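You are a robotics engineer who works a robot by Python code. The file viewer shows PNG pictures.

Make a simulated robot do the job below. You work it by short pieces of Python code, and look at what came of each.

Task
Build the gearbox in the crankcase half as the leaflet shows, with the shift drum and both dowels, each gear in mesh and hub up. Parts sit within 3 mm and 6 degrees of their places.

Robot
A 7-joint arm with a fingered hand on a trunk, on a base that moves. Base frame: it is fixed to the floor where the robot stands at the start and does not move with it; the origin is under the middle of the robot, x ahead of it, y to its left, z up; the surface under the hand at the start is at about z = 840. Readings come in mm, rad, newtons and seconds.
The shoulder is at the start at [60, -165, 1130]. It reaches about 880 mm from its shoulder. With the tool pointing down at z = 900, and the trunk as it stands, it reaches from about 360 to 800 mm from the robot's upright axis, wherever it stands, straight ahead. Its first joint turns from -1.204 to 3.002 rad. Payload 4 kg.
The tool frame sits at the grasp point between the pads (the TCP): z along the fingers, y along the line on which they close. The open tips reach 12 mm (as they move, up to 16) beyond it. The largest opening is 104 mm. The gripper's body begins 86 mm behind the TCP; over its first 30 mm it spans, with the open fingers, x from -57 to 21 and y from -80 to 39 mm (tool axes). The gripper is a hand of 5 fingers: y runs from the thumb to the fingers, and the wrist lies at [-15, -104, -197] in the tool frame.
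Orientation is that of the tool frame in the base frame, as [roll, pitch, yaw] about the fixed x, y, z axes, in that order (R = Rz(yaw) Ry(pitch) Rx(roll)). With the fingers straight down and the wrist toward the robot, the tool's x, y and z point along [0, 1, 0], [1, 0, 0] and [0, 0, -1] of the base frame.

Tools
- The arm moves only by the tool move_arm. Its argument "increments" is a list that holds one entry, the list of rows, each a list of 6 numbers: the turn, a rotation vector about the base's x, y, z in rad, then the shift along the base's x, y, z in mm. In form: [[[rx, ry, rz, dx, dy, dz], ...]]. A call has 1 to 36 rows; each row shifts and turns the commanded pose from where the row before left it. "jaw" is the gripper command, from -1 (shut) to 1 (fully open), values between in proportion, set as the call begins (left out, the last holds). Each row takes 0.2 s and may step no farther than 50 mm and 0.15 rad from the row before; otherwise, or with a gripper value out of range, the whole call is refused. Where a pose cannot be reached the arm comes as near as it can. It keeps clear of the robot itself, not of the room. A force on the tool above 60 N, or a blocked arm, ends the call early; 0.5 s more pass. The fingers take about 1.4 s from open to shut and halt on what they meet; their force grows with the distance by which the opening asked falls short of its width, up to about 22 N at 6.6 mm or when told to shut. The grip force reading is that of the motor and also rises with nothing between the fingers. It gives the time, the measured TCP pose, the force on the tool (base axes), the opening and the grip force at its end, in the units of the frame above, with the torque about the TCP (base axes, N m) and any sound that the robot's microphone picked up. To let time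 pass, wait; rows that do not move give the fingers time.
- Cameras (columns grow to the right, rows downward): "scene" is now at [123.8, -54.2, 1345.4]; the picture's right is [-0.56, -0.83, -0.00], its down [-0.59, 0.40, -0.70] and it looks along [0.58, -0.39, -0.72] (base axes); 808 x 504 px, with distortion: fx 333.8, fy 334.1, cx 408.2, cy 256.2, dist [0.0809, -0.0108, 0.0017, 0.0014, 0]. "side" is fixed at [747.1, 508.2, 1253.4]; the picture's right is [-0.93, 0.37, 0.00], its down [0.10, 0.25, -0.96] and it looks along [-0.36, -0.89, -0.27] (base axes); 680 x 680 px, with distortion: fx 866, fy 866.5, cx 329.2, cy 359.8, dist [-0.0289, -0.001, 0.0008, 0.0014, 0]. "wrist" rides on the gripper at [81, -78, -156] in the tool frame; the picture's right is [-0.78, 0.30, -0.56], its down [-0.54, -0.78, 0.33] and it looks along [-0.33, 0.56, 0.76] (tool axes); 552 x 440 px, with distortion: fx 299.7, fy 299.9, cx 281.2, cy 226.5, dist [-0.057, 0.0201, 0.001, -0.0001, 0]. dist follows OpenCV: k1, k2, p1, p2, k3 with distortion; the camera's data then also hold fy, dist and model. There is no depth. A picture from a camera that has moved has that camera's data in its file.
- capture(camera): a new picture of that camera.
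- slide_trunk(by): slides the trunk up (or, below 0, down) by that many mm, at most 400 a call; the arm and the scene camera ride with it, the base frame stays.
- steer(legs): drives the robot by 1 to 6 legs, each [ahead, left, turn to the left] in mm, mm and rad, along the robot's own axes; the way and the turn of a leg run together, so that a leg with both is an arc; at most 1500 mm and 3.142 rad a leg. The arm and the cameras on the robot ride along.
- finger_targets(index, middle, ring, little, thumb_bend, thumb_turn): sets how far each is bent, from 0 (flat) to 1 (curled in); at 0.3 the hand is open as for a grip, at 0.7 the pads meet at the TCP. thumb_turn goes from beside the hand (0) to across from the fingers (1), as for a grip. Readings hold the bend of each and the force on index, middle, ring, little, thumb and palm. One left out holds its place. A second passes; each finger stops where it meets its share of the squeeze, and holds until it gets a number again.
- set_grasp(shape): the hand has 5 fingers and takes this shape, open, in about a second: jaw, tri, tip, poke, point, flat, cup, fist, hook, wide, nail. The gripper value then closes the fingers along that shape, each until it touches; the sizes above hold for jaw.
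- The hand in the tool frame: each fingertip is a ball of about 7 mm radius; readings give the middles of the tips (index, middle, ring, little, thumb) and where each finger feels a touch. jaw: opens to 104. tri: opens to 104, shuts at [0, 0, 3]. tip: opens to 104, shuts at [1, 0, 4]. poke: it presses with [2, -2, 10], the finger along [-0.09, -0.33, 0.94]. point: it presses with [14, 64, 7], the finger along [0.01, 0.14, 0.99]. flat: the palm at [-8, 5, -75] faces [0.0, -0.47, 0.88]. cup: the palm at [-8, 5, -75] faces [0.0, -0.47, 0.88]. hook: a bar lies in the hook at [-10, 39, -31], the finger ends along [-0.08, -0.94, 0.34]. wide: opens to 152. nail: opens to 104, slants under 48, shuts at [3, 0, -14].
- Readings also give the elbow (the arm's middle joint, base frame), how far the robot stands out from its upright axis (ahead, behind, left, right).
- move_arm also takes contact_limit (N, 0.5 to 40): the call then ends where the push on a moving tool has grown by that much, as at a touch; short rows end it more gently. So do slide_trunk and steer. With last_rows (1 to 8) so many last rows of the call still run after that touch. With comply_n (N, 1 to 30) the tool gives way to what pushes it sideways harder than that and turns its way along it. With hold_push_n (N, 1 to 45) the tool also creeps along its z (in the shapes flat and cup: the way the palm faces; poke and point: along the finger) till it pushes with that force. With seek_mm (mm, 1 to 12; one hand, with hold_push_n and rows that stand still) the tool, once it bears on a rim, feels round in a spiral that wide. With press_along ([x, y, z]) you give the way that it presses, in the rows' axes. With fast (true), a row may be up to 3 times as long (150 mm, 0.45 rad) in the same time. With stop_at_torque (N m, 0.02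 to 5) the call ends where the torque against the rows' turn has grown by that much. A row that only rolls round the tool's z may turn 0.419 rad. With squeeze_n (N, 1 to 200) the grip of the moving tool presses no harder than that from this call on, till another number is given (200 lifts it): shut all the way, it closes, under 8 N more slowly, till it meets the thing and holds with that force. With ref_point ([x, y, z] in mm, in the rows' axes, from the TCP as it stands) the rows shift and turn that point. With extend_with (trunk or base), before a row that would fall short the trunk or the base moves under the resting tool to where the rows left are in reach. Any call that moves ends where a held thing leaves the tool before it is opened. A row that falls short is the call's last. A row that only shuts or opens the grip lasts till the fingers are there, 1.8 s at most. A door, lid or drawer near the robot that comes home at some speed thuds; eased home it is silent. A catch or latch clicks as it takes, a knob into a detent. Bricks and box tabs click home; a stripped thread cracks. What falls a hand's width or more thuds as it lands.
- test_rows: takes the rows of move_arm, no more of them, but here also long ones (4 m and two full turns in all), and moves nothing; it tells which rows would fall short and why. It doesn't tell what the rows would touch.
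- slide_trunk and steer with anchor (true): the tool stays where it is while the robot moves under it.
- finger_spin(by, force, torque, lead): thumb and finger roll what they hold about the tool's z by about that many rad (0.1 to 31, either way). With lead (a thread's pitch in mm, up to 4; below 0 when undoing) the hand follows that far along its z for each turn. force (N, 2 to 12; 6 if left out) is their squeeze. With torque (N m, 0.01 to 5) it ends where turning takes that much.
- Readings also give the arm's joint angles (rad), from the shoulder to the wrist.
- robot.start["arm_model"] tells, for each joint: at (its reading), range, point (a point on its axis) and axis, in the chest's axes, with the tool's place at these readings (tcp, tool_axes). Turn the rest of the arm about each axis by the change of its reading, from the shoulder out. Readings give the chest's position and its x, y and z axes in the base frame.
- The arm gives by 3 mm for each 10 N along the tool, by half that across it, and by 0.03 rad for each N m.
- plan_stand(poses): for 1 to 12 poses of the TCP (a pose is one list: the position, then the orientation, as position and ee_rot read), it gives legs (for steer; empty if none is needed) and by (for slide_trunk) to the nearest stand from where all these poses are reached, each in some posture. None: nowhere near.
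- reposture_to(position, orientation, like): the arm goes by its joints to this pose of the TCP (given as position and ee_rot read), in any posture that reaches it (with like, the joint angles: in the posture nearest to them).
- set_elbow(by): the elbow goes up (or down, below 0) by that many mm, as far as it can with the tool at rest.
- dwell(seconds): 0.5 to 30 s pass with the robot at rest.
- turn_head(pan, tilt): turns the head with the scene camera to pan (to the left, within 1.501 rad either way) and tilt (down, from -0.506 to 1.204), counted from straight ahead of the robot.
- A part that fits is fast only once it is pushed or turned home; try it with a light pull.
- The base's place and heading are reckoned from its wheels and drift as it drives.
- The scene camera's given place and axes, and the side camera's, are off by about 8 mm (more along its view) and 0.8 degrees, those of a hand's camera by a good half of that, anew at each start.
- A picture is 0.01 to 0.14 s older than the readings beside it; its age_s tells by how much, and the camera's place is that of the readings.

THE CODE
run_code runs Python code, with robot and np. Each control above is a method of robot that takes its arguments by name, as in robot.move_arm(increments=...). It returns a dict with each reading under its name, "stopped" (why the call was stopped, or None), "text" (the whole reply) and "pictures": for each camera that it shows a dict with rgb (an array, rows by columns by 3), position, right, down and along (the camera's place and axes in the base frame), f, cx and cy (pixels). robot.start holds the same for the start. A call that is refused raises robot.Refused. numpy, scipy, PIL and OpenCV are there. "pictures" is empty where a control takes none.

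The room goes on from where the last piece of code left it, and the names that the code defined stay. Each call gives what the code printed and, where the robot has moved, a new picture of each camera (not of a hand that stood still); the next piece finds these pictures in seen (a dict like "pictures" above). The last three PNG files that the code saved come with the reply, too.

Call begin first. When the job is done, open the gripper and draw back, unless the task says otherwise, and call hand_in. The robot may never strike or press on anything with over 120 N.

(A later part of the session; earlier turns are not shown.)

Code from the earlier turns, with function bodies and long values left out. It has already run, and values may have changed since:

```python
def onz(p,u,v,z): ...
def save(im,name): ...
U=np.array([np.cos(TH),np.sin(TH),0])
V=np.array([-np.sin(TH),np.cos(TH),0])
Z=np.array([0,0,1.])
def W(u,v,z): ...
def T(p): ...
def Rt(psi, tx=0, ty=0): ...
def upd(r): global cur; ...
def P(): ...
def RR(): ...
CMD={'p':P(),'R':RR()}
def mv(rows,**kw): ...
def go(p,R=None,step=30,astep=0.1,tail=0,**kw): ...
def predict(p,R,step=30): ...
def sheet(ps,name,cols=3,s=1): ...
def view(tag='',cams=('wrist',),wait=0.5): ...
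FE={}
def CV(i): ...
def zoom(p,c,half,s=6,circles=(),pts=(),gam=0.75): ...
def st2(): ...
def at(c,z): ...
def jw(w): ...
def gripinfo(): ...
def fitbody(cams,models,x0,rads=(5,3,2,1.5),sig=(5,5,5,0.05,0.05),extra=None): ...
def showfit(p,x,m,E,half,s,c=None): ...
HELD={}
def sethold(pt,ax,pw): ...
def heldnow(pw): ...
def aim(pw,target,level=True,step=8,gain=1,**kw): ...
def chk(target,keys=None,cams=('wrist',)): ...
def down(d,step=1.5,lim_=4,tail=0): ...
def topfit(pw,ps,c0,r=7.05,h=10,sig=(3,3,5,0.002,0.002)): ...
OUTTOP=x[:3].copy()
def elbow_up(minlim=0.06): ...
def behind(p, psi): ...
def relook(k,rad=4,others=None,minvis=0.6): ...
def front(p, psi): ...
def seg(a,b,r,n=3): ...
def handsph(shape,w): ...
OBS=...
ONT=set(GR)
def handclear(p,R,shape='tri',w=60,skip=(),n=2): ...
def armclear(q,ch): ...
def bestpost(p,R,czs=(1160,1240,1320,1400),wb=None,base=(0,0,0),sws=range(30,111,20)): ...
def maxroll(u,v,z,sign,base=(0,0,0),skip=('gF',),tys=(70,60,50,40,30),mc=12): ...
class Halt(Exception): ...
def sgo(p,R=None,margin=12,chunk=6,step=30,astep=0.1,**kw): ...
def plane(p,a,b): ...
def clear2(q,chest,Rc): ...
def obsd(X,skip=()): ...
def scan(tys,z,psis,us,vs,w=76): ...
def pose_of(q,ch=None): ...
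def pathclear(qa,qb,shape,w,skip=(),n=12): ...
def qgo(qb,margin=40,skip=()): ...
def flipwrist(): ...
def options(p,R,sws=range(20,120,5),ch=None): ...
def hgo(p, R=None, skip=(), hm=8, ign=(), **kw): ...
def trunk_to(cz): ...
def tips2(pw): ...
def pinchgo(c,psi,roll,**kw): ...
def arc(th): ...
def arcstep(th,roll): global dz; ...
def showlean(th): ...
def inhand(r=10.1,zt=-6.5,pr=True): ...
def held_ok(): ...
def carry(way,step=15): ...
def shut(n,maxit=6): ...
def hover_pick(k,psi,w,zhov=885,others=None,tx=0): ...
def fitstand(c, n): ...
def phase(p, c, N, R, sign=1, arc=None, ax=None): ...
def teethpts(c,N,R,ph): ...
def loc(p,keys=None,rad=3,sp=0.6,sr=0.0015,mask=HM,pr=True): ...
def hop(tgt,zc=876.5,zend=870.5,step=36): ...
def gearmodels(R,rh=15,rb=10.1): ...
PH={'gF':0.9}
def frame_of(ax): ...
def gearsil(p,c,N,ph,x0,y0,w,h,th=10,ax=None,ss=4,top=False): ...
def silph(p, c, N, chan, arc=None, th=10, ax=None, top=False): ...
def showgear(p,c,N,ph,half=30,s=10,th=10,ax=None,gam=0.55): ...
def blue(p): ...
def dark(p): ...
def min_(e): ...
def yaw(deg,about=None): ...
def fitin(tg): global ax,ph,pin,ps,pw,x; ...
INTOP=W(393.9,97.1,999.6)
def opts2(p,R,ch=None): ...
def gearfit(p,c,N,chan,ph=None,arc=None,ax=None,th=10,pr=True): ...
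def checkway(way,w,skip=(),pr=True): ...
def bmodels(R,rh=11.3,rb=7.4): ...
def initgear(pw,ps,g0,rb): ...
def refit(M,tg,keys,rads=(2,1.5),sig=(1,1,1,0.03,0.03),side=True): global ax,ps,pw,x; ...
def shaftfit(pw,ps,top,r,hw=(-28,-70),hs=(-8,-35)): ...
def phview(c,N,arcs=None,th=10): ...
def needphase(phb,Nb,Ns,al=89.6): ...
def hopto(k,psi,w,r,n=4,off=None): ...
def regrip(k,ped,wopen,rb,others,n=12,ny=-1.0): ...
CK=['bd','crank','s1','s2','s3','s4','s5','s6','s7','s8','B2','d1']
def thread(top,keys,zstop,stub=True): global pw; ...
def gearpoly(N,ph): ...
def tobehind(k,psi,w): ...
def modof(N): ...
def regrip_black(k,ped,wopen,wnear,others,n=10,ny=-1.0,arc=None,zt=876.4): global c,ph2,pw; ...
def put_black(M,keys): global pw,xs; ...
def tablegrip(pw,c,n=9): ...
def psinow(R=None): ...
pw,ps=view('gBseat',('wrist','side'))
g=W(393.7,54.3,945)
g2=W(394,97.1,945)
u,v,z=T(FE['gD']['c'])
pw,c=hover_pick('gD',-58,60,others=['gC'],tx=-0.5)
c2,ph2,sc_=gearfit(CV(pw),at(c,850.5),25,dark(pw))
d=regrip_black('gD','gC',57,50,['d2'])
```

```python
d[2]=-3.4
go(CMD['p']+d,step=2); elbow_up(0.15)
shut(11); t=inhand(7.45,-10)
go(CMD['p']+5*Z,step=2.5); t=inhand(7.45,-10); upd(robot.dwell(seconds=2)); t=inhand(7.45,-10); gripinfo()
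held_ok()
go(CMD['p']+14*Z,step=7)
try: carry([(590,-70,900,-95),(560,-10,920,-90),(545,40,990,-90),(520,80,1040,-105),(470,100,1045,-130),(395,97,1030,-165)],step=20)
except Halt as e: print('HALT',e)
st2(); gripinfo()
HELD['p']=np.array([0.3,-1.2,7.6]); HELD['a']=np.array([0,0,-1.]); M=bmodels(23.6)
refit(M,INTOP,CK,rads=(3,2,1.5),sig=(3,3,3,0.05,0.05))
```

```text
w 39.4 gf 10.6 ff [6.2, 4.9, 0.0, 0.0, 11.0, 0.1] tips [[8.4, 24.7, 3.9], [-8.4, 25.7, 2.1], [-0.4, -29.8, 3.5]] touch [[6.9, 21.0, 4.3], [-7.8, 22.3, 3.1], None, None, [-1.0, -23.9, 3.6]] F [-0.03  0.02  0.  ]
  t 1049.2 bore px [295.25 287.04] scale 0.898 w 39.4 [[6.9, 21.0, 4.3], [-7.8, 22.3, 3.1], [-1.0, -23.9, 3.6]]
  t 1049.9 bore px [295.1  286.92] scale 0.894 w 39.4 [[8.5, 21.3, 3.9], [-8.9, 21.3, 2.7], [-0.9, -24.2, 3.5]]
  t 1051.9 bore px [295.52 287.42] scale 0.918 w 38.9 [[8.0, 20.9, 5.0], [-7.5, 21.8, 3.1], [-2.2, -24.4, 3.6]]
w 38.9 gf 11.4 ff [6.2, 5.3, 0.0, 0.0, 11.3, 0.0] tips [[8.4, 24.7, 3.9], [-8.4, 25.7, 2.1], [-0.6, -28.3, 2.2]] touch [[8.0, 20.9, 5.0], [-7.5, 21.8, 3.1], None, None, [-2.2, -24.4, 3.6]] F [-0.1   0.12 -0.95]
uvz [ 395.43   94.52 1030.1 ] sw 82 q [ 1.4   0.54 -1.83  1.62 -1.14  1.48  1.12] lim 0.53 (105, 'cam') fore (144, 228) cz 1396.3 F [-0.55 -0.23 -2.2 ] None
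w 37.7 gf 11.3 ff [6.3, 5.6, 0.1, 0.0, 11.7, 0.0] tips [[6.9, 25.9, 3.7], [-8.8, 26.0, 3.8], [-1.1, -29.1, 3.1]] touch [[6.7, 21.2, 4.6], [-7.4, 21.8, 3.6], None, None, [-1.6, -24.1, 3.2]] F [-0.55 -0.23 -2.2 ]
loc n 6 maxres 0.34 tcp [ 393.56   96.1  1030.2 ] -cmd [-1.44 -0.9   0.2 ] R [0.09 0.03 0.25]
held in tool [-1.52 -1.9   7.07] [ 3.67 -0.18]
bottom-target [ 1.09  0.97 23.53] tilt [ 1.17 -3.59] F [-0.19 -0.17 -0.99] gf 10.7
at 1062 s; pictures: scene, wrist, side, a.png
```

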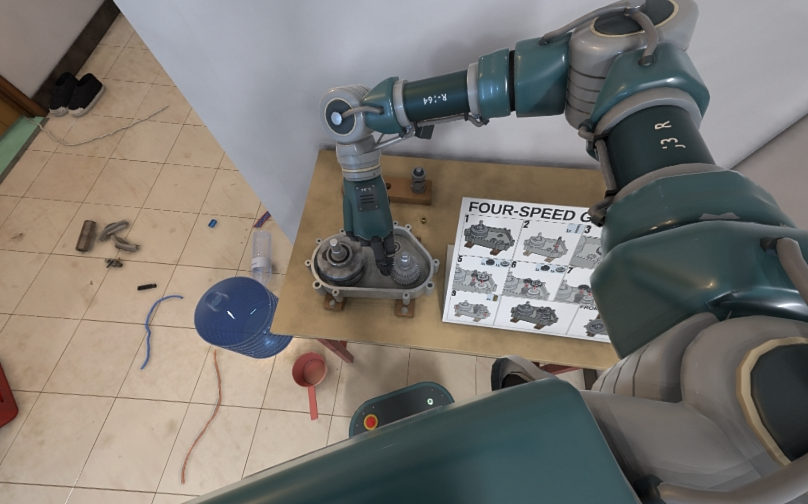

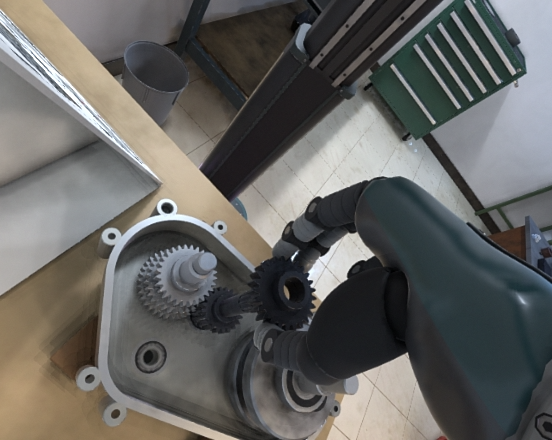

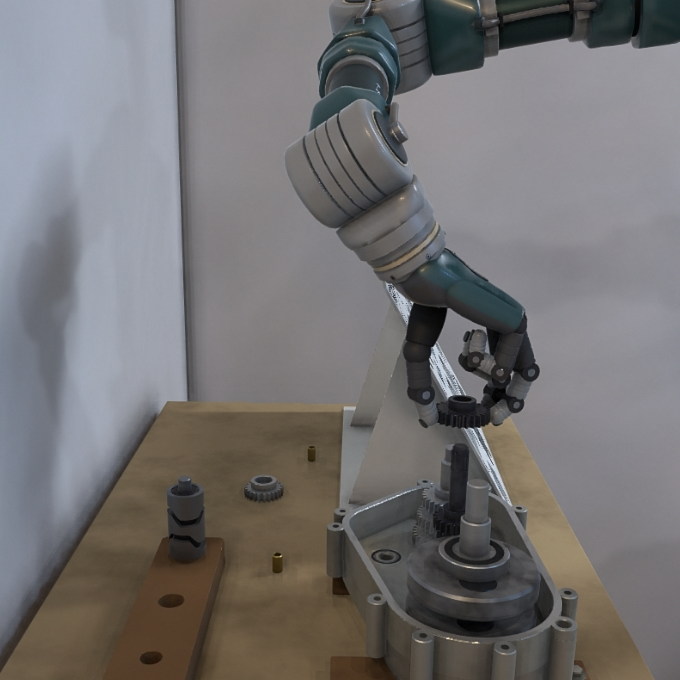

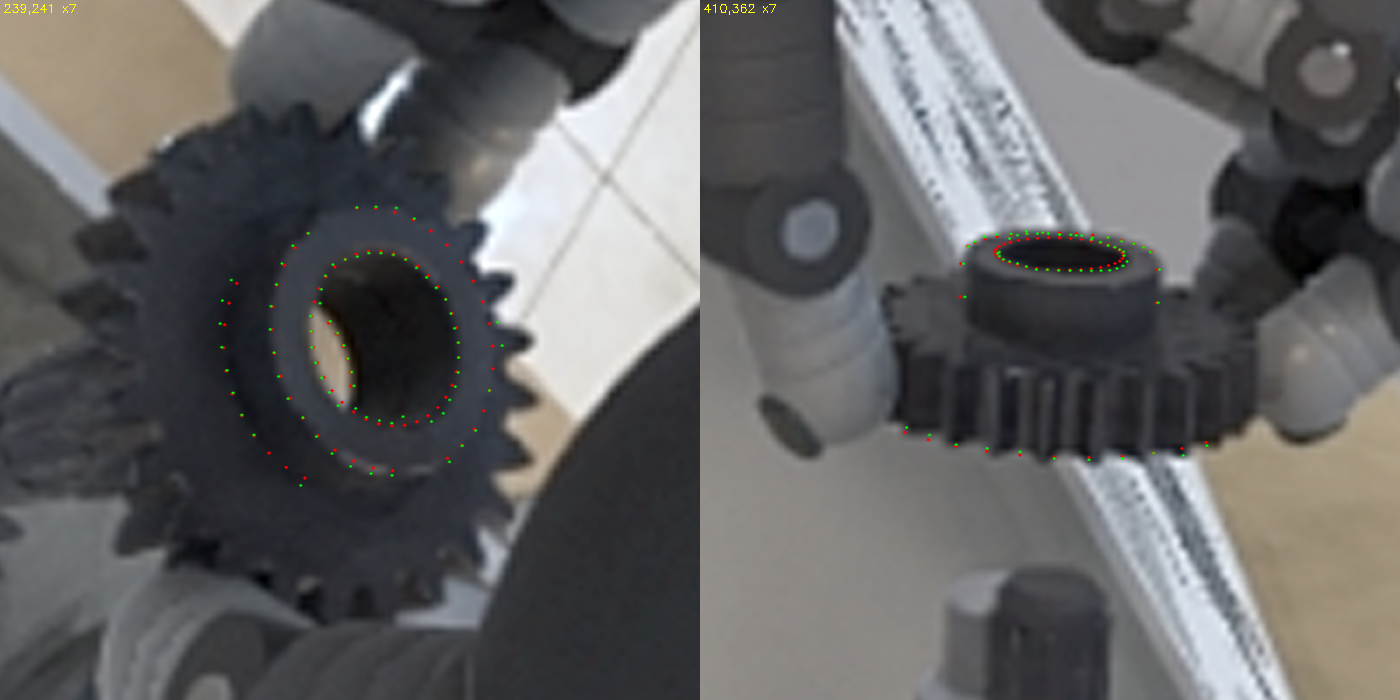

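```python
def debias(dx=-2.2):
    top=HELD['p']+18*HELD['a']; a=HELD['a']+np.radians([dx,0,0]); HELD['a']=a/np.linalg.norm(a); HELD['p']=top-18*HELD['a']
debias()
tg=INTOP+5*Z; aim(pw,tg,step=6); refit(M,tg,CK); debias()
xs,Es,ms=shaftfit(pw,ps,INTOP,7.0,hw=(-36,-48),hs=(-8,-35)); top=0.4*xs[:3]+0.6*at(W(394,97.5,0),999.6)
aim(pw,top+3*Z,level=False,step=2); pw=chk(top,CK)
e=at(heldnow(pw)[0]-top,0)
if np.linalg.norm(e)>0.6: go(CMD['p']-0.8*e,step=1); pw=chk(top,CK)
r=down(13,step=1.0,lim_=2); refit(M,top,CK); gripinfo()
```

```text
loc n 6 maxres 0.36 tcp [ 393.08   95.24 1011.84] -cmd [-0.58 -1.63  0.33] R [0.29 0.23 0.18]
held in tool [-1.24 -1.8   7.16] [ 3.37 -0.42]
bottom-target [ 0.63 -0.34  0.06] tilt [ 0.93 -1.97] F [-0.2  -0.02 -1.08] gf 10.9
shaft top [394.    96.44 999.6 ] [0.01 0.16] [0.31 0.42]
loc n 6 maxres 0.22 tcp [ 391.84   96.23 1009.85] -cmd [-1.1  -1.63  0.39] R [0.31 0.25 0.2 ]
   held-target [-0.53  0.    3.06] tilt [0.37 0.13] F [ 0.21 -0.19 -1.07]
down: z 996.6 moved 12.9 F [ 0.1  -0.25 -1.26] Tq [-0.01 -0.01  0.02] 
loc n 6 maxres 0.25 tcp [391.48  97.22 996.4 ] -cmd [-1.46 -0.64 -0.07] R [0.28 0.26 0.17]
held in tool [-1.55 -1.93  7.21] [ 3.96 -0.08]
bottom-target [ -1.02   2.   -10.45] tilt [ 0.78 -2.63] F [ 0.45  0.07 -1.04] gf 10.8
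w 37.8 gf 10.8 ff [6.4, 5.3, 0.0, 0.0, 11.7, 0.0] tips [[6.9, 25.9, 3.7], [-8.8, 26.0, 3.8], [0.3, -28.8, 3.5]] touch [[6.8, 21.1, 3.9], [-7.2, 21.0, 3.4], None, None, [-0.6, -23.3, 3.0]] F [ 0.45  0.07 -1.04]
at 1069 s; pictures: scene, wrist, side, a.png
```

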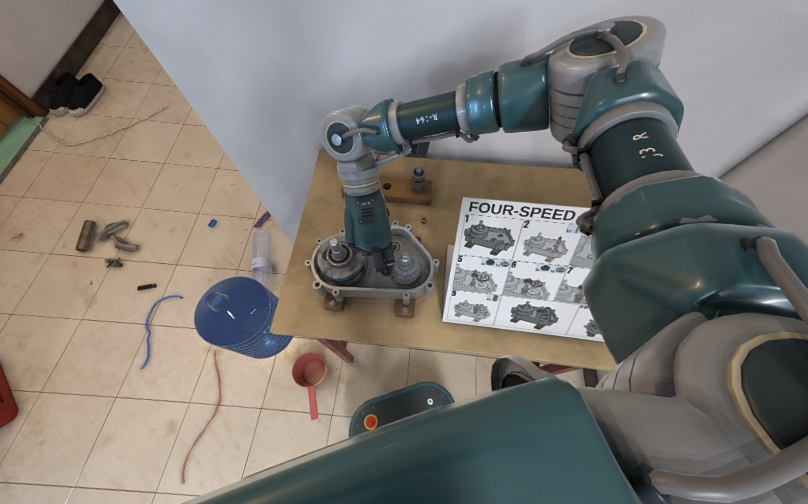

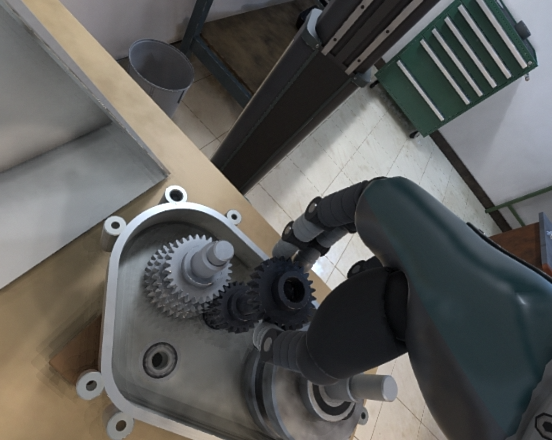

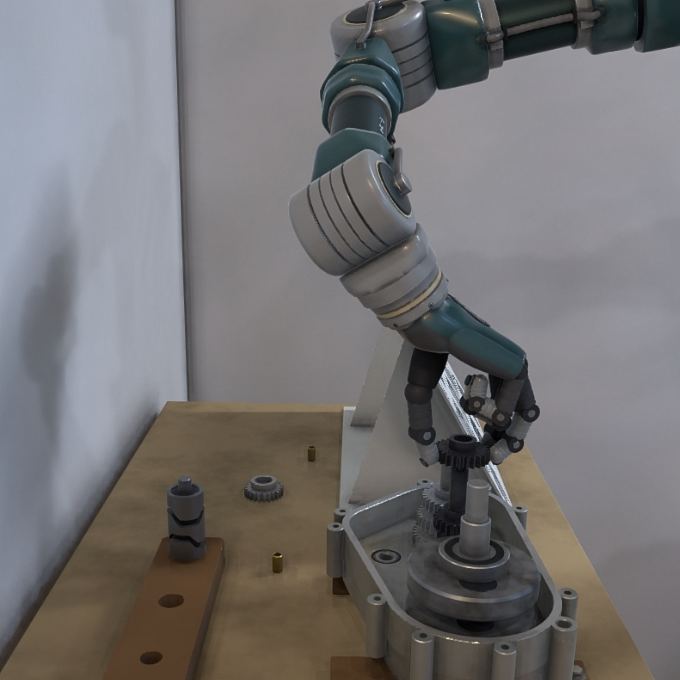

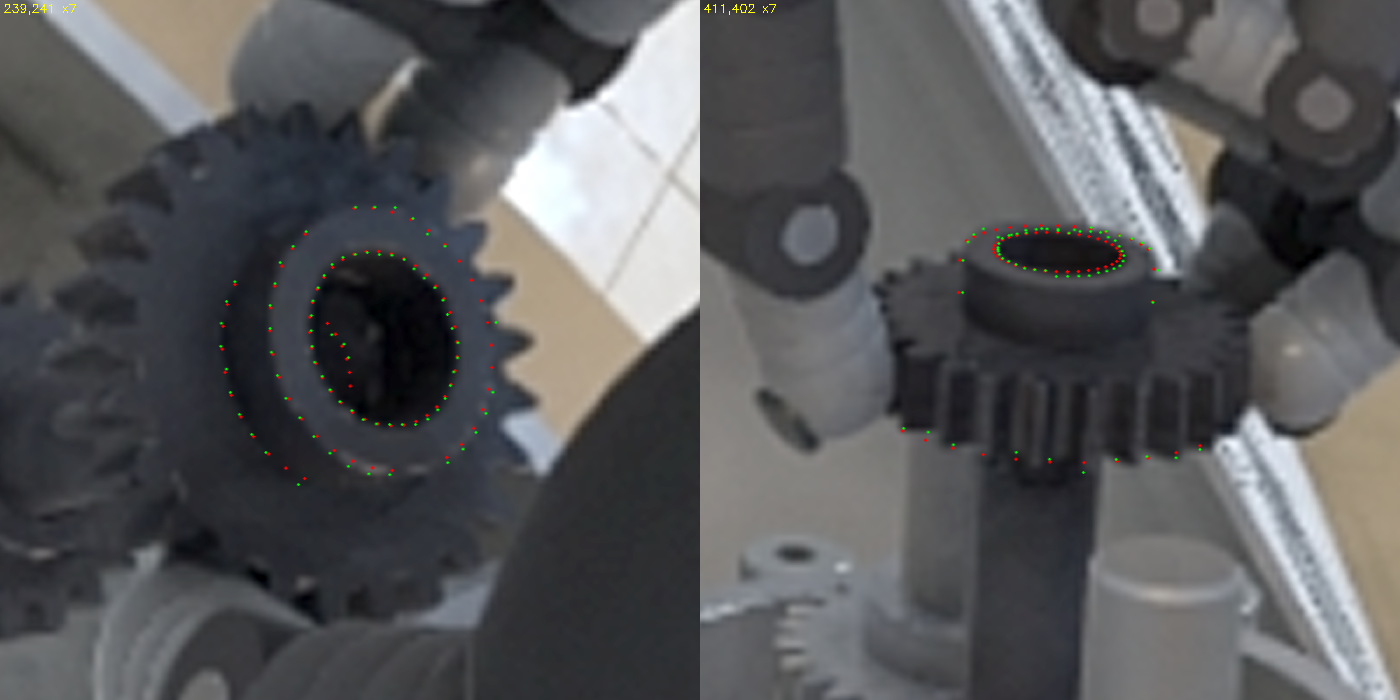

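```python
debias(); print(handclear(at(pw['tcp'],952),CMD['R'],'tri',54,('inp','inh','g1o','g1h','gEo','gEh'),5))
go(CMD['p']+0.4*U-0.6*V,step=1)
r=down(20,step=3,lim_=3); pw=chk(at(INTOP,945),CK)
if not r['stopped']:
    r=down(heldnow(pw)[0][2]-945-6,step=3,lim_=3); pw=chk(at(INTOP,945),CK)
    r=down(10,step=1,lim_=2.5); pw=chk(at(INTOP,945),CK); gripinfo()
if abs(heldnow(pw)[0][2]-945)<1.8:
    mv([[0.]*6]*4,jaw=jw(55)); gripinfo()
    go(CMD['p']+22*Z,step=3,contact_limit=3); go(at(CMD['p'],1035),step=10)
    OBS['gDo']=((394,97.1),23.5,955.2); OBS['gDh']=((394,97.1),11.5,963.2)
    def phview(c,N,th=10):
        pw=view('ph'); loc(pw,CK); pc=CV(pw); d=T(pc['position']-c); a=np.degrees(np.arctan2(d[1],d[0]))
        arcs=[(a+60,a+130),(a-130,a-60)]
        r=[silph(pc,c,N,dark(pw),arc=ar,th=th) for ar in (arcs,arcs[:1],arcs[1:],[(240,300)])]; print('cam dir',round(a),r)
        return showgear(pc,c,N,r[0][0],half=35,s=8),r
    c=W(394,97.2,955); ims=[]
    im,r=phview(c,25); ims.append(im)
    for psi,(u,v) in ((-135,(400,115)),(-105,(410,120))):
        hgo(W(u,v,1045),Rt(psi)); im,r=phview(c,25); ims.append(im)
    sheet(ims,'a.png',3)
```

```text
[(11, 'in', 24), (18, 'gBo', 0), (23, 'gBh', 0), (26, 'out', 0), (29, 'case', 7)]
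down: z 975.3 moved 21.2 F [ 0.03 -0.34 -1.09] Tq [0.01 0.03 0.01] 
loc n 4 maxres 0.17 tcp [391.62  96.06 975.97] -cmd [-1.72 -1.2  -0.49] R [0.34 0.22 0.12]
   held-target [-0.6   0.16 23.71] tilt [ 0.17 -0.57] F [ 0.38  0.1  -1.03]
down: z 958.1 moved 18.4 F [ 0.27 -0.15 -0.92] Tq [-0.    0.03  0.01] 
loc n 4 maxres 0.23 tcp [391.8   96.9  958.78] -cmd [-1.54 -0.36  0.02] R [0.3  0.22 0.11]
   held-target [-0.42  0.99  6.51] tilt [ 0.17 -0.53] F [ 0.06  0.09 -1.13]
STOPPED: stopped in row 9: the force on the tool changed by as much as was asked; the commanded pose now lies on the row's line, as far along as the tool got
down: z 951.2 moved 7.6 F [-0.24 -0.34  0.02] Tq [-0.03  0.02 -0.04] 
loc n 4 maxres 0.29 tcp [391.83  96.3  952.13] -cmd [-1.51 -0.96  0.73] R [ 0.12  0.16 -0.1 ]
   held-target [-0.4   0.41 -0.13] tilt [ 0.24 -0.69] F [-0.07 -0.26  0.67]
w 38.0 gf 10.8 ff [6.5, 6.0, 0.0, 0.0, 12.7, 0.0] tips [[8.3, 25.0, 4.3], [-8.8, 26.0, 3.8], [-1.3, -29.4, 3.2]] touch [[6.6, 20.9, 3.9], [-6.8, 20.8, 3.9], None, None, [-1.1, -24.9, 2.3]] F [-0.07 -0.26  0.67]
w 55.1 gf 0.1 ff [0.0, 0.0, 0.0, 0.0, 0.0, 0.0] tips [[8.9, 34.6, 3.4], [-9.3, 33.5, 3.6], [-0.1, -36.5, 2.7]] touch None F [ 0.14 -0.39  0.31]
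loc n 6 maxres 0.27 tcp [ 392.71   96.2  1034.79] -cmd [-0.63 -1.06 -0.21] R [-0.07  0.11 -0.02]
cam dir -33 [(6.31, 0.25), (5.8, 0.49), (8.67, 0.12), (10.64, 0.35)]
loc n 5 maxres 0.3 tcp [ 398.81  114.06 1046.91] -cmd [-1.19 -0.94  1.91] R [ 0.06 -0.14 -0.25]
cam dir 5 [(7.14, 0.12), (6.82, 0.22), (7.43, 0.14), (8.05, 0.18)]
loc n 9 maxres 0.28 tcp [ 408.7   117.54 1046.45] -cmd [-1.3  -2.46  1.45] R [ 0.2  -0.05 -0.49]
cam dir 31 [(8.98, 0.19), (6.24, 0.08), (9.24, 0.3), (8.83, 0.36)]
at 1089 s; pictures: scene, wrist, side, a.png
```

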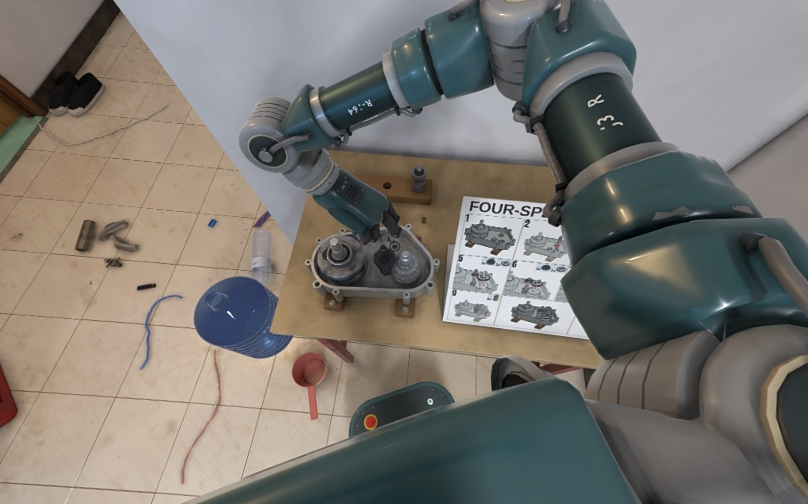

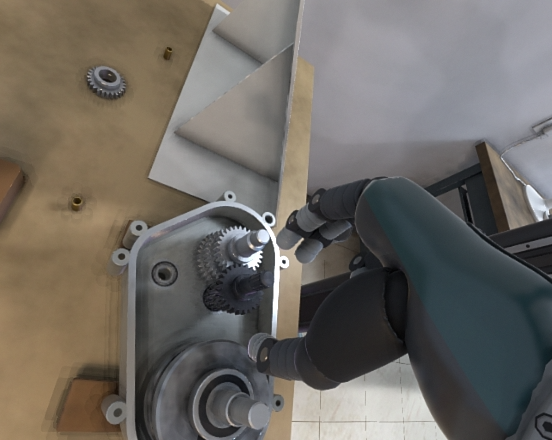

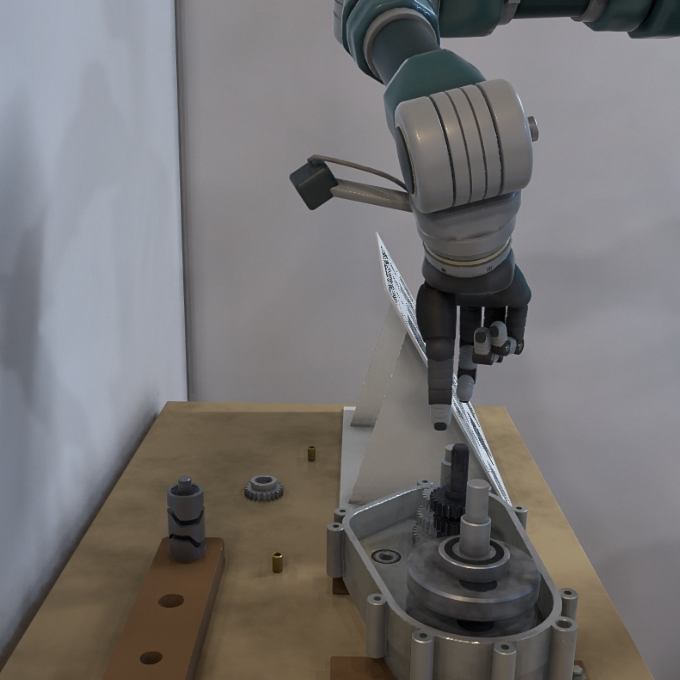

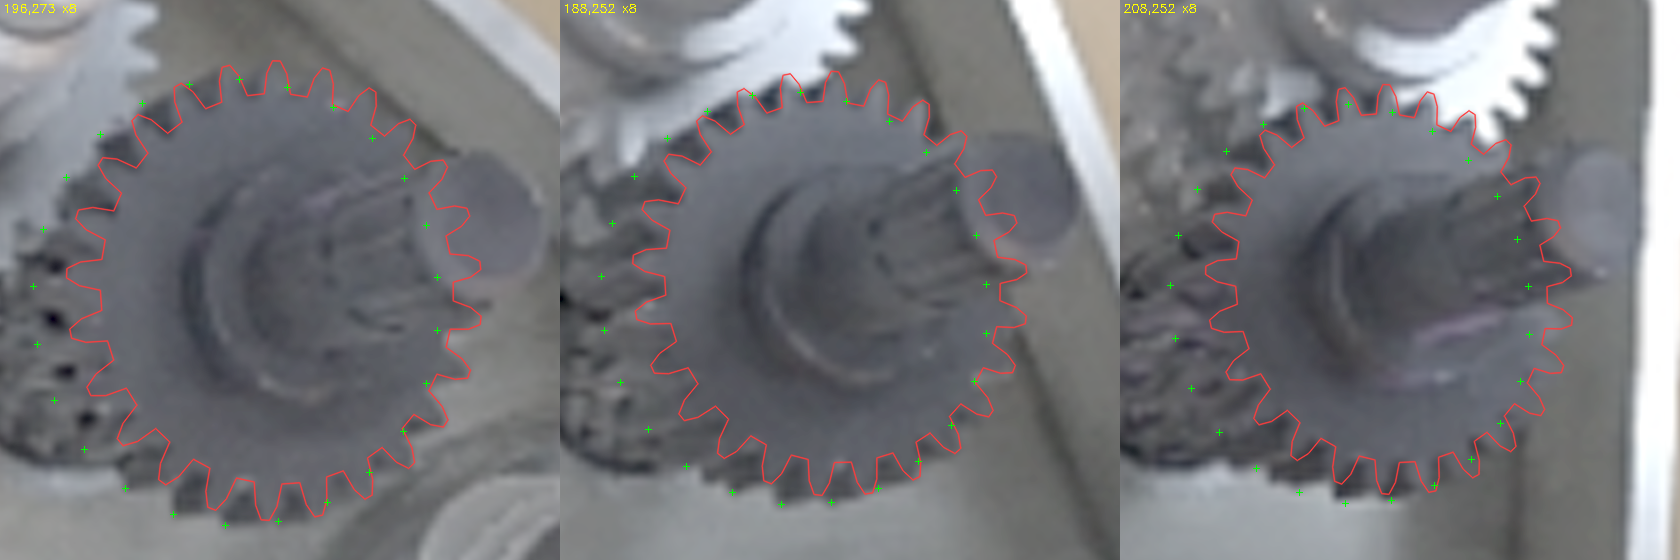

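```python
PH['gD']=8.0; print(needphase(8.0,25,24))
hgo(W(520,80,1050),Rt(-75),jaw=jw(58)); hgo(W(615,60,1000),Rt(-70)); 
pw,ps=view('drum',('wrist','side')); loc(pw,['gC','d1','d2','s4','s5','bd']); pc=CV(pw)
m=[[('ring',0,16,'far'),('side',-3,-40,16),('ring',12.0,5.8,'far')],[('ring',0,16,(110,150)),('ring',0,16,(210,250)),('side',-3,-50,16),('ring',12.0,5.8,'far')]]
x,sd_,E=fitbody([pc,CV(ps)],m,np.r_[FE['drrim']['c'],0,0],rads=(3,2,1.5),sig=(3,3,3,0.005,0.005)); print(T(x[:3]),sd_); DRUM=x[:3].copy()
sheet([showfit(pc,x,m[0],E[0],60,6),showfit(CV(ps),x,m[1],E[1],60,6)],'b.png',2)
hgo(W(600,-60,1000),Rt(-90)); elbow_up(0.15); hgo(W(580,-151.5,930),Rt(-98),step=20); elbow_up(0.15)
pw,c=hover_pick('gC',-98,58,others=['d2'],tx=-0.5)
print('in tool',pw['Rtool'].T@(c-pw['tcp']), phase(CV(pw),c-8*Z,24,22.7,1,arc=[(-40,120)]))
save(zoom(CV(pw),c,90,4,circles=[(c,10.1),(c,15),(c-8*Z,22.5)]),'a.png')
```

```text
9.600000000000009
loc n 1 maxres 0.02 tcp [ 615.5    57.71 1001.95] -cmd [ 0.5  -2.29  1.95] R [ 0.24 -0.17 -0.19]
[633.88  46.14 933.17] [0.14 0.17 0.19 0.   0.  ]
loc n 0 maxres 0 tcp [ 581.39 -153.37  905.49] -cmd [ 1.61 -1.87  0.49] R [ 0.23 -0.21 -0.1 ]
gC seen at [ 580.08 -151.37  858.24] shift [0.3  0.13 0.  ] scale 1.01 score 6.2
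uvz [ 579.36 -149.9   877.  ] sw 43 q [ 1.39  0.59 -2.43  1.21 -1.62  1.23 -0.28] lim 0.13 (63, 'cam') fore (66, 140) cz 1398.3 F [-0.65  0.27 -0.4 ] None
loc n 0 maxres 0 tcp [ 579.99 -150.69  877.1 ] -cmd [ 1.53 -1.19  1.35] R [ 0.25 -0.29 -0.19]
gC seen at [ 580.18 -150.62  858.24] shift [0.11 0.75 0.  ] scale 1.02 score 5.6
in tool [ 0.1  -0.16 18.85] (np.float64(6.085693130438478), np.float64(9.295716460888517))
at 1102 s; pictures: scene, wrist, side, b.png, a.png
```

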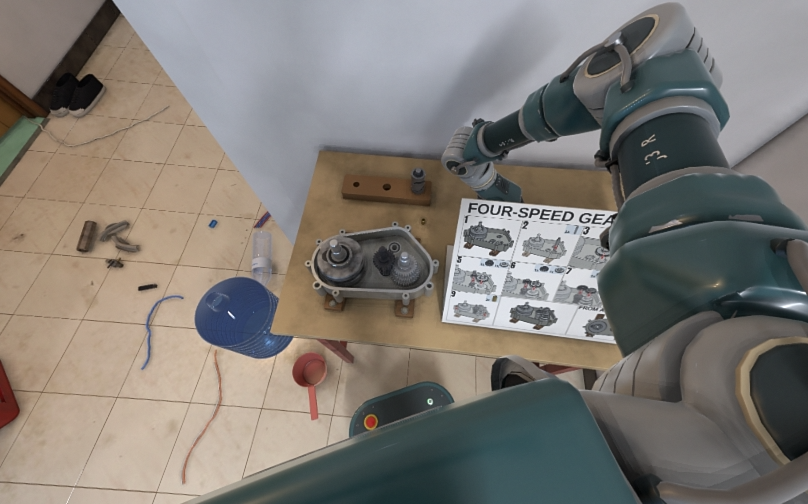

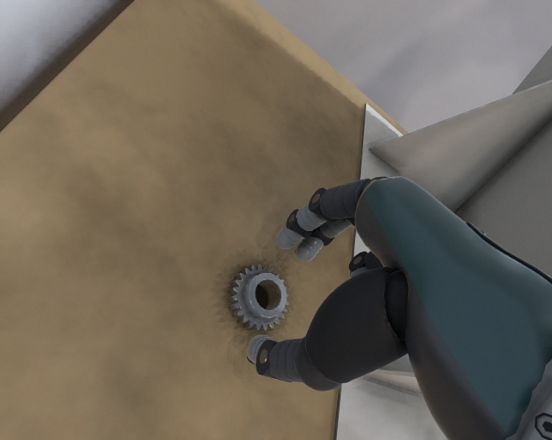

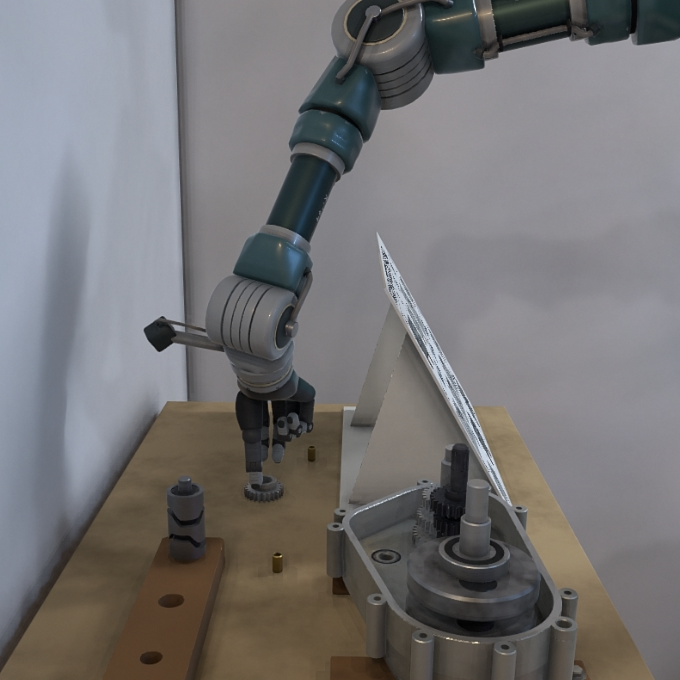

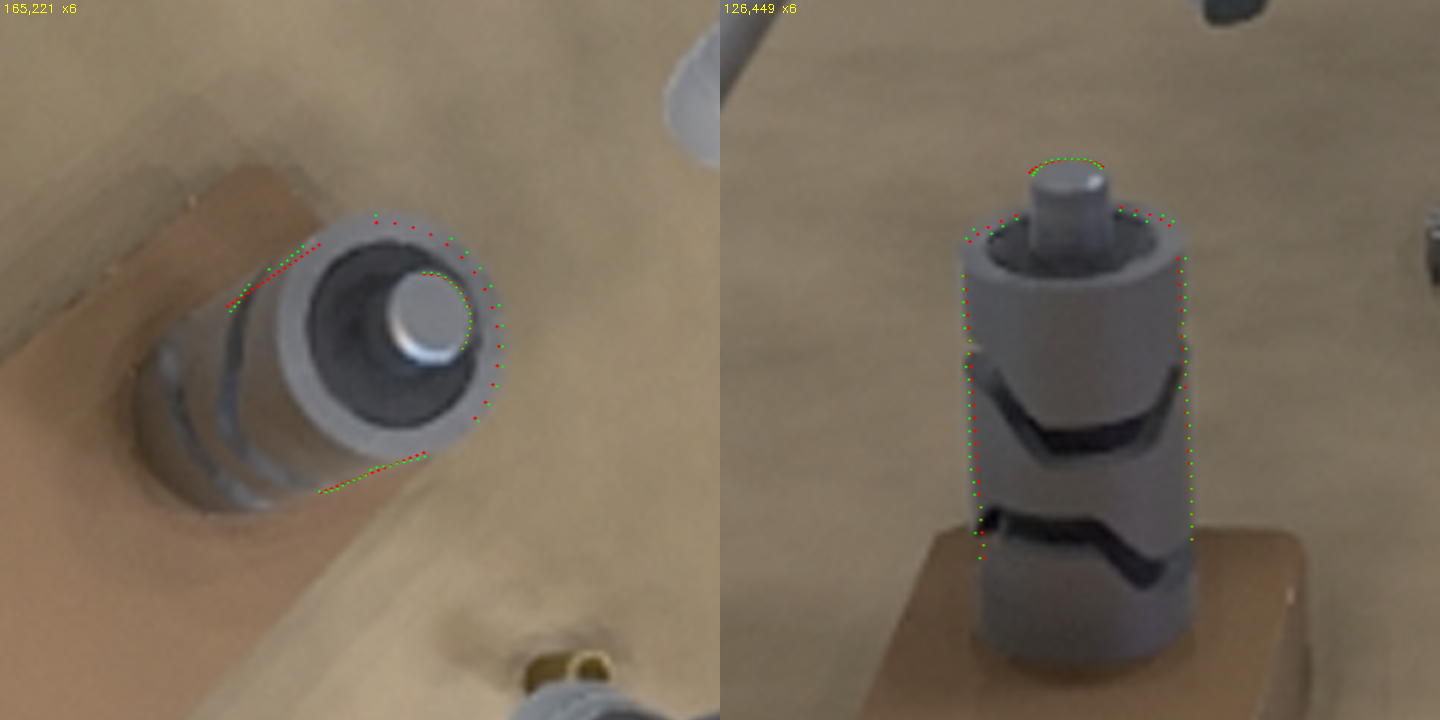

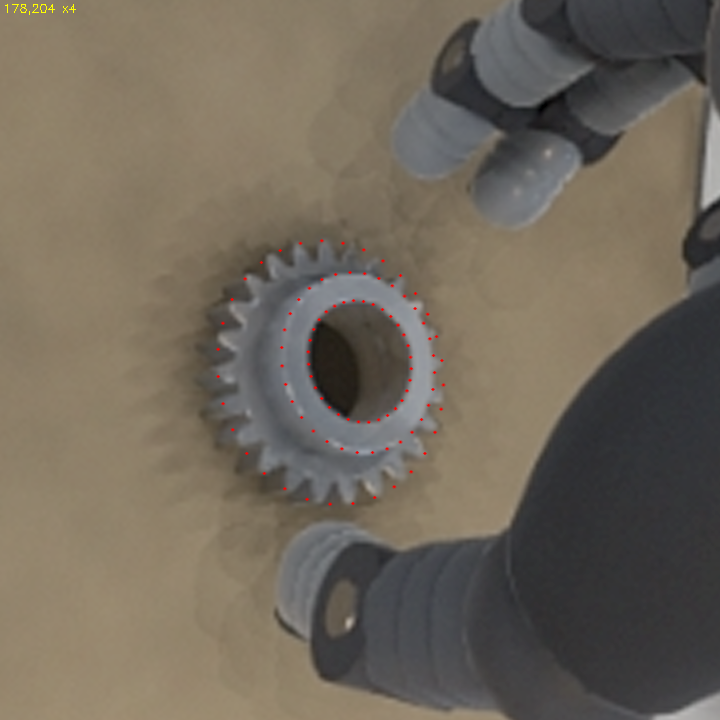

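```python
tablegrip(pw,c); t=inhand(); ONT.discard('gC')
pw=view('gC',wait=0); loc(pw,['d2']); cc=onz(CV(pw),*t[0],pw['tcp'][2]+6.8); hp=pw['Rtool'].T@(cc-pw['tcp']); print('in tool',hp)
HELD['p']=np.array([hp[0],hp[1],11.2]); HELD['a']=np.array([0,0,-1.])
u0,v0,z0=T(CMD['p']); R1=Rt(-72,-0.5,0); tgt=T(DRUM-R1@np.array([hp[0],hp[1],0]))+[0.5,1.2,0]
way=[(u0,v0,862,-98,1),(u0+2,v0+8,885,-97,1),(600,-70,945,-86,3),(tgt[0]-5,tgt[1]-22,968,-75,3),(tgt[0]-1,tgt[1]-4,967,-72.5,1),(tgt[0],tgt[1],963,-72,1)]
rows=checkway(way,38,('table',)); a=predict(W(*way[-1][:3]),R1)[0]; print(a)
if a[0]>20:
    mv(rows); gripinfo()
    pw=view('gC',wait=0); loc(pw,['d1','d2']); t=inhand(); pt,ax=heldnow(pw); print('bottom-drum',T(pt-DRUM), 'reading',T(P()+RR()@HELD['p']-DRUM))
    save(zoom(CV(pw),pt-10*Z,70,6,circles=[(DRUM,16.5),(DRUM-40*Z,16.5)],gam=0.7),'a.png')
```

```text
STOPPED: stopped in row 6: the force on the tool changed by as much as was asked; the commanded pose now lies on the row's line, as far along as the tool got
down: z 852.0 moved 3.7 F [-0.15  0.58  0.15] Tq [-0.03 -0.    0.01] 
w 57.9 gf 0.0 ff [0.0, 0.9, 0.0, 0.0, 1.6, 0.0] tips [[8.9, 34.6, 3.4], [-8.8, 36.8, 4.2], [0.8, -37.3, 3.3]] touch [None, [-12.7, 34.6, 11.4], None, None, [3.5, -42.2, 11.5]] F [-0.06  0.58  2.74]
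w 38.5 gf 9.4 ff [3.5, 3.5, 0.1, 0.0, 10.0, 0.0] tips [[8.7, 24.0, 3.7], [-8.9, 23.8, 3.2], [-0.3, -30.4, 2.6]] touch [[7.8, 18.8, 4.1], [-5.3, 19.5, 3.3], None, None, [2.4, -28.1, 5.7]] F [-0.01  0.91  2.74]
  t 1108.7 bore px [285.44 290.32] scale 1.011 w 38.5 [[7.8, 18.8, 4.1], [-5.3, 19.5, 3.3], [2.4, -28.1, 5.7]]
loc n 0 maxres 0 tcp [ 578.95 -149.81  852.18] -cmd [ 0.35 -0.36  1.08] R [ 0.12 -0.1   0.03]
in tool [ 2.67 -3.57 -6.79]
10 rows; max step 32.7 0.064 [(16, 'drum'), (53, 'wall'), (60, 'leaf'), (65, 'd2'), (84, 'rack'), (106, 'd1')]
(51, 'fore')
w 36.6 gf 8.7 ff [4.2, 4.3, 0.0, 0.0, 8.4, 0.0] tips [[8.8, 24.6, 5.0], [-8.2, 23.2, 3.9], [0.4, -29.3, 3.1]] touch [[7.9, 20.1, 3.4], [-5.3, 19.4, 4.6], None, None, [1.1, -24.0, 3.3]] F [ 0.21  1.06 -0.8 ]
loc n 0 maxres 0 tcp [634.03  40.29 962.33] -cmd [ 1.08 -2.82 -0.67] R [-0.36  0.12  0.19]
  t 1111.1 bore px [284.21 289.59] scale 1.02 w 36.6 [[7.9, 20.1, 3.4], [-5.3, 19.4, 4.6], [1.1, -24.0, 3.3]]
bottom-drum [ 1.58 -1.78 17.91] reading [ 1.57 -0.47 18.27]
at 1111 s; pictures: scene, wrist, side, a.png
```

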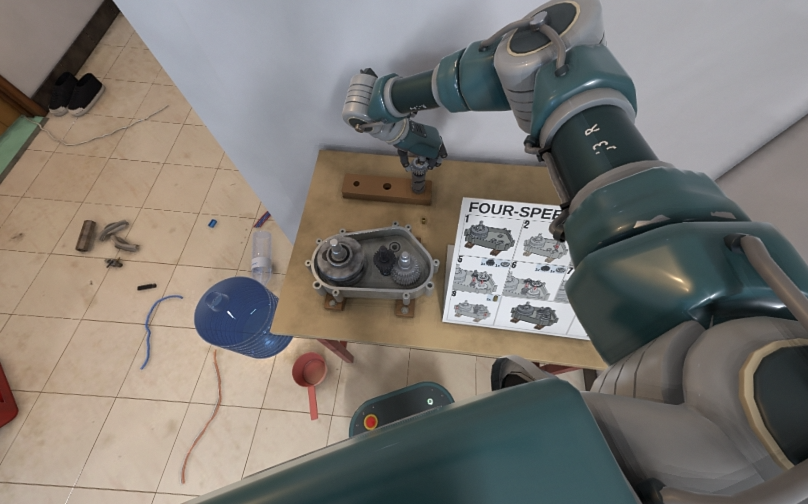

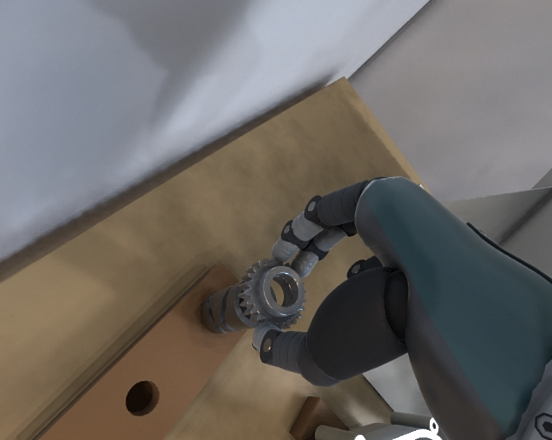

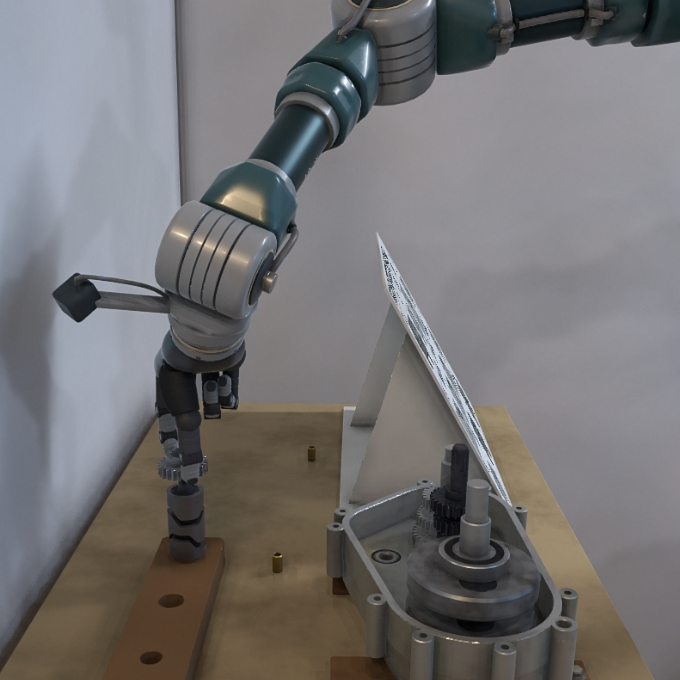

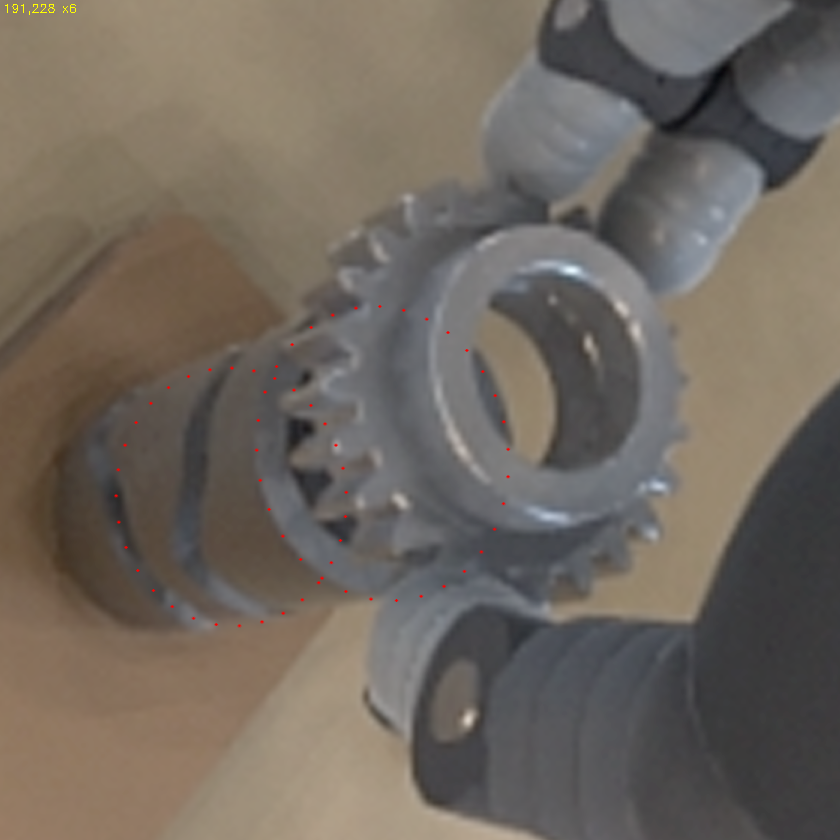

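```python
go(CMD['p']-2.0*U+1.6*V-5*Z,step=6)
go(CMD['p']-9*Z,step=4.5,contact_limit=2.5); r=down(7,step=1,lim_=2); t=inhand(); print(T(P()))
if abs(P()[2]-944.5)<3:
    go(CMD['p']-0.4*Z,step=0.7); mv([[0.]*6]*2,squeeze_n=3); mv([[0.]*6]*4,jaw=jw(56))
    FE['gC']['c']=at(DRUM,951.2); pw,c,t=relook('gC',7,['d1','d2']); FE['gC']['c']=c
    d=at(c+1.0*pw['Rtool'][:,1]-pw['tcp'],0); print('shift',T(d),'in tool',pw['Rtool'].T@(c-pw['tcp']),T(P()),T(CMD['p']))
    ph=phase(CV(pw),c-8*Z,24,22.7,1,arc=[(-30,130)]); print(ph)
    save(zoom(CV(pw),c,60,6,circles=[(c,10.1),(c,15)],pts=teethpts(c-8*Z,24,22.5,ph[0])),'a.png')
```

```text
STOPPED: stopped in row 7: the force on the tool changed by as much as was asked; the commanded pose now lies on the row's line, as far along as the tool got
down: z 944.9 moved 4.1 F [-0.08  0.14  0.13] Tq [-0.04 -0.01  0.02] 
  t 1114.9 bore px [284.02 289.34] scale 1.006 w 36.6 [[7.5, 20.5, 4.7], [-5.2, 19.0, 4.0], [1.8, -25.2, 3.4]]
[631.42  43.23 944.9 ]
loc n 0 maxres 0 tcp [630.57  42.71 944.31] -cmd [-0.38 -2.01 -0.19] R [-0.11 -0.04 -0.02]
gC seen at [632.91  46.4  951.2 ] shift [-0.97  0.26  0.  ] scale 1.01 score 6.0
shift [2.66 2.74 0.  ] in tool [ 3.37 -2.69 -6.93] [630.58  42.66 944.5 ] [630.95  44.72 944.5 ]
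(np.float64(1.380338298280366), np.float64(7.543319307480982))
at 1119 s; pictures: scene, wrist, side, a.png
```

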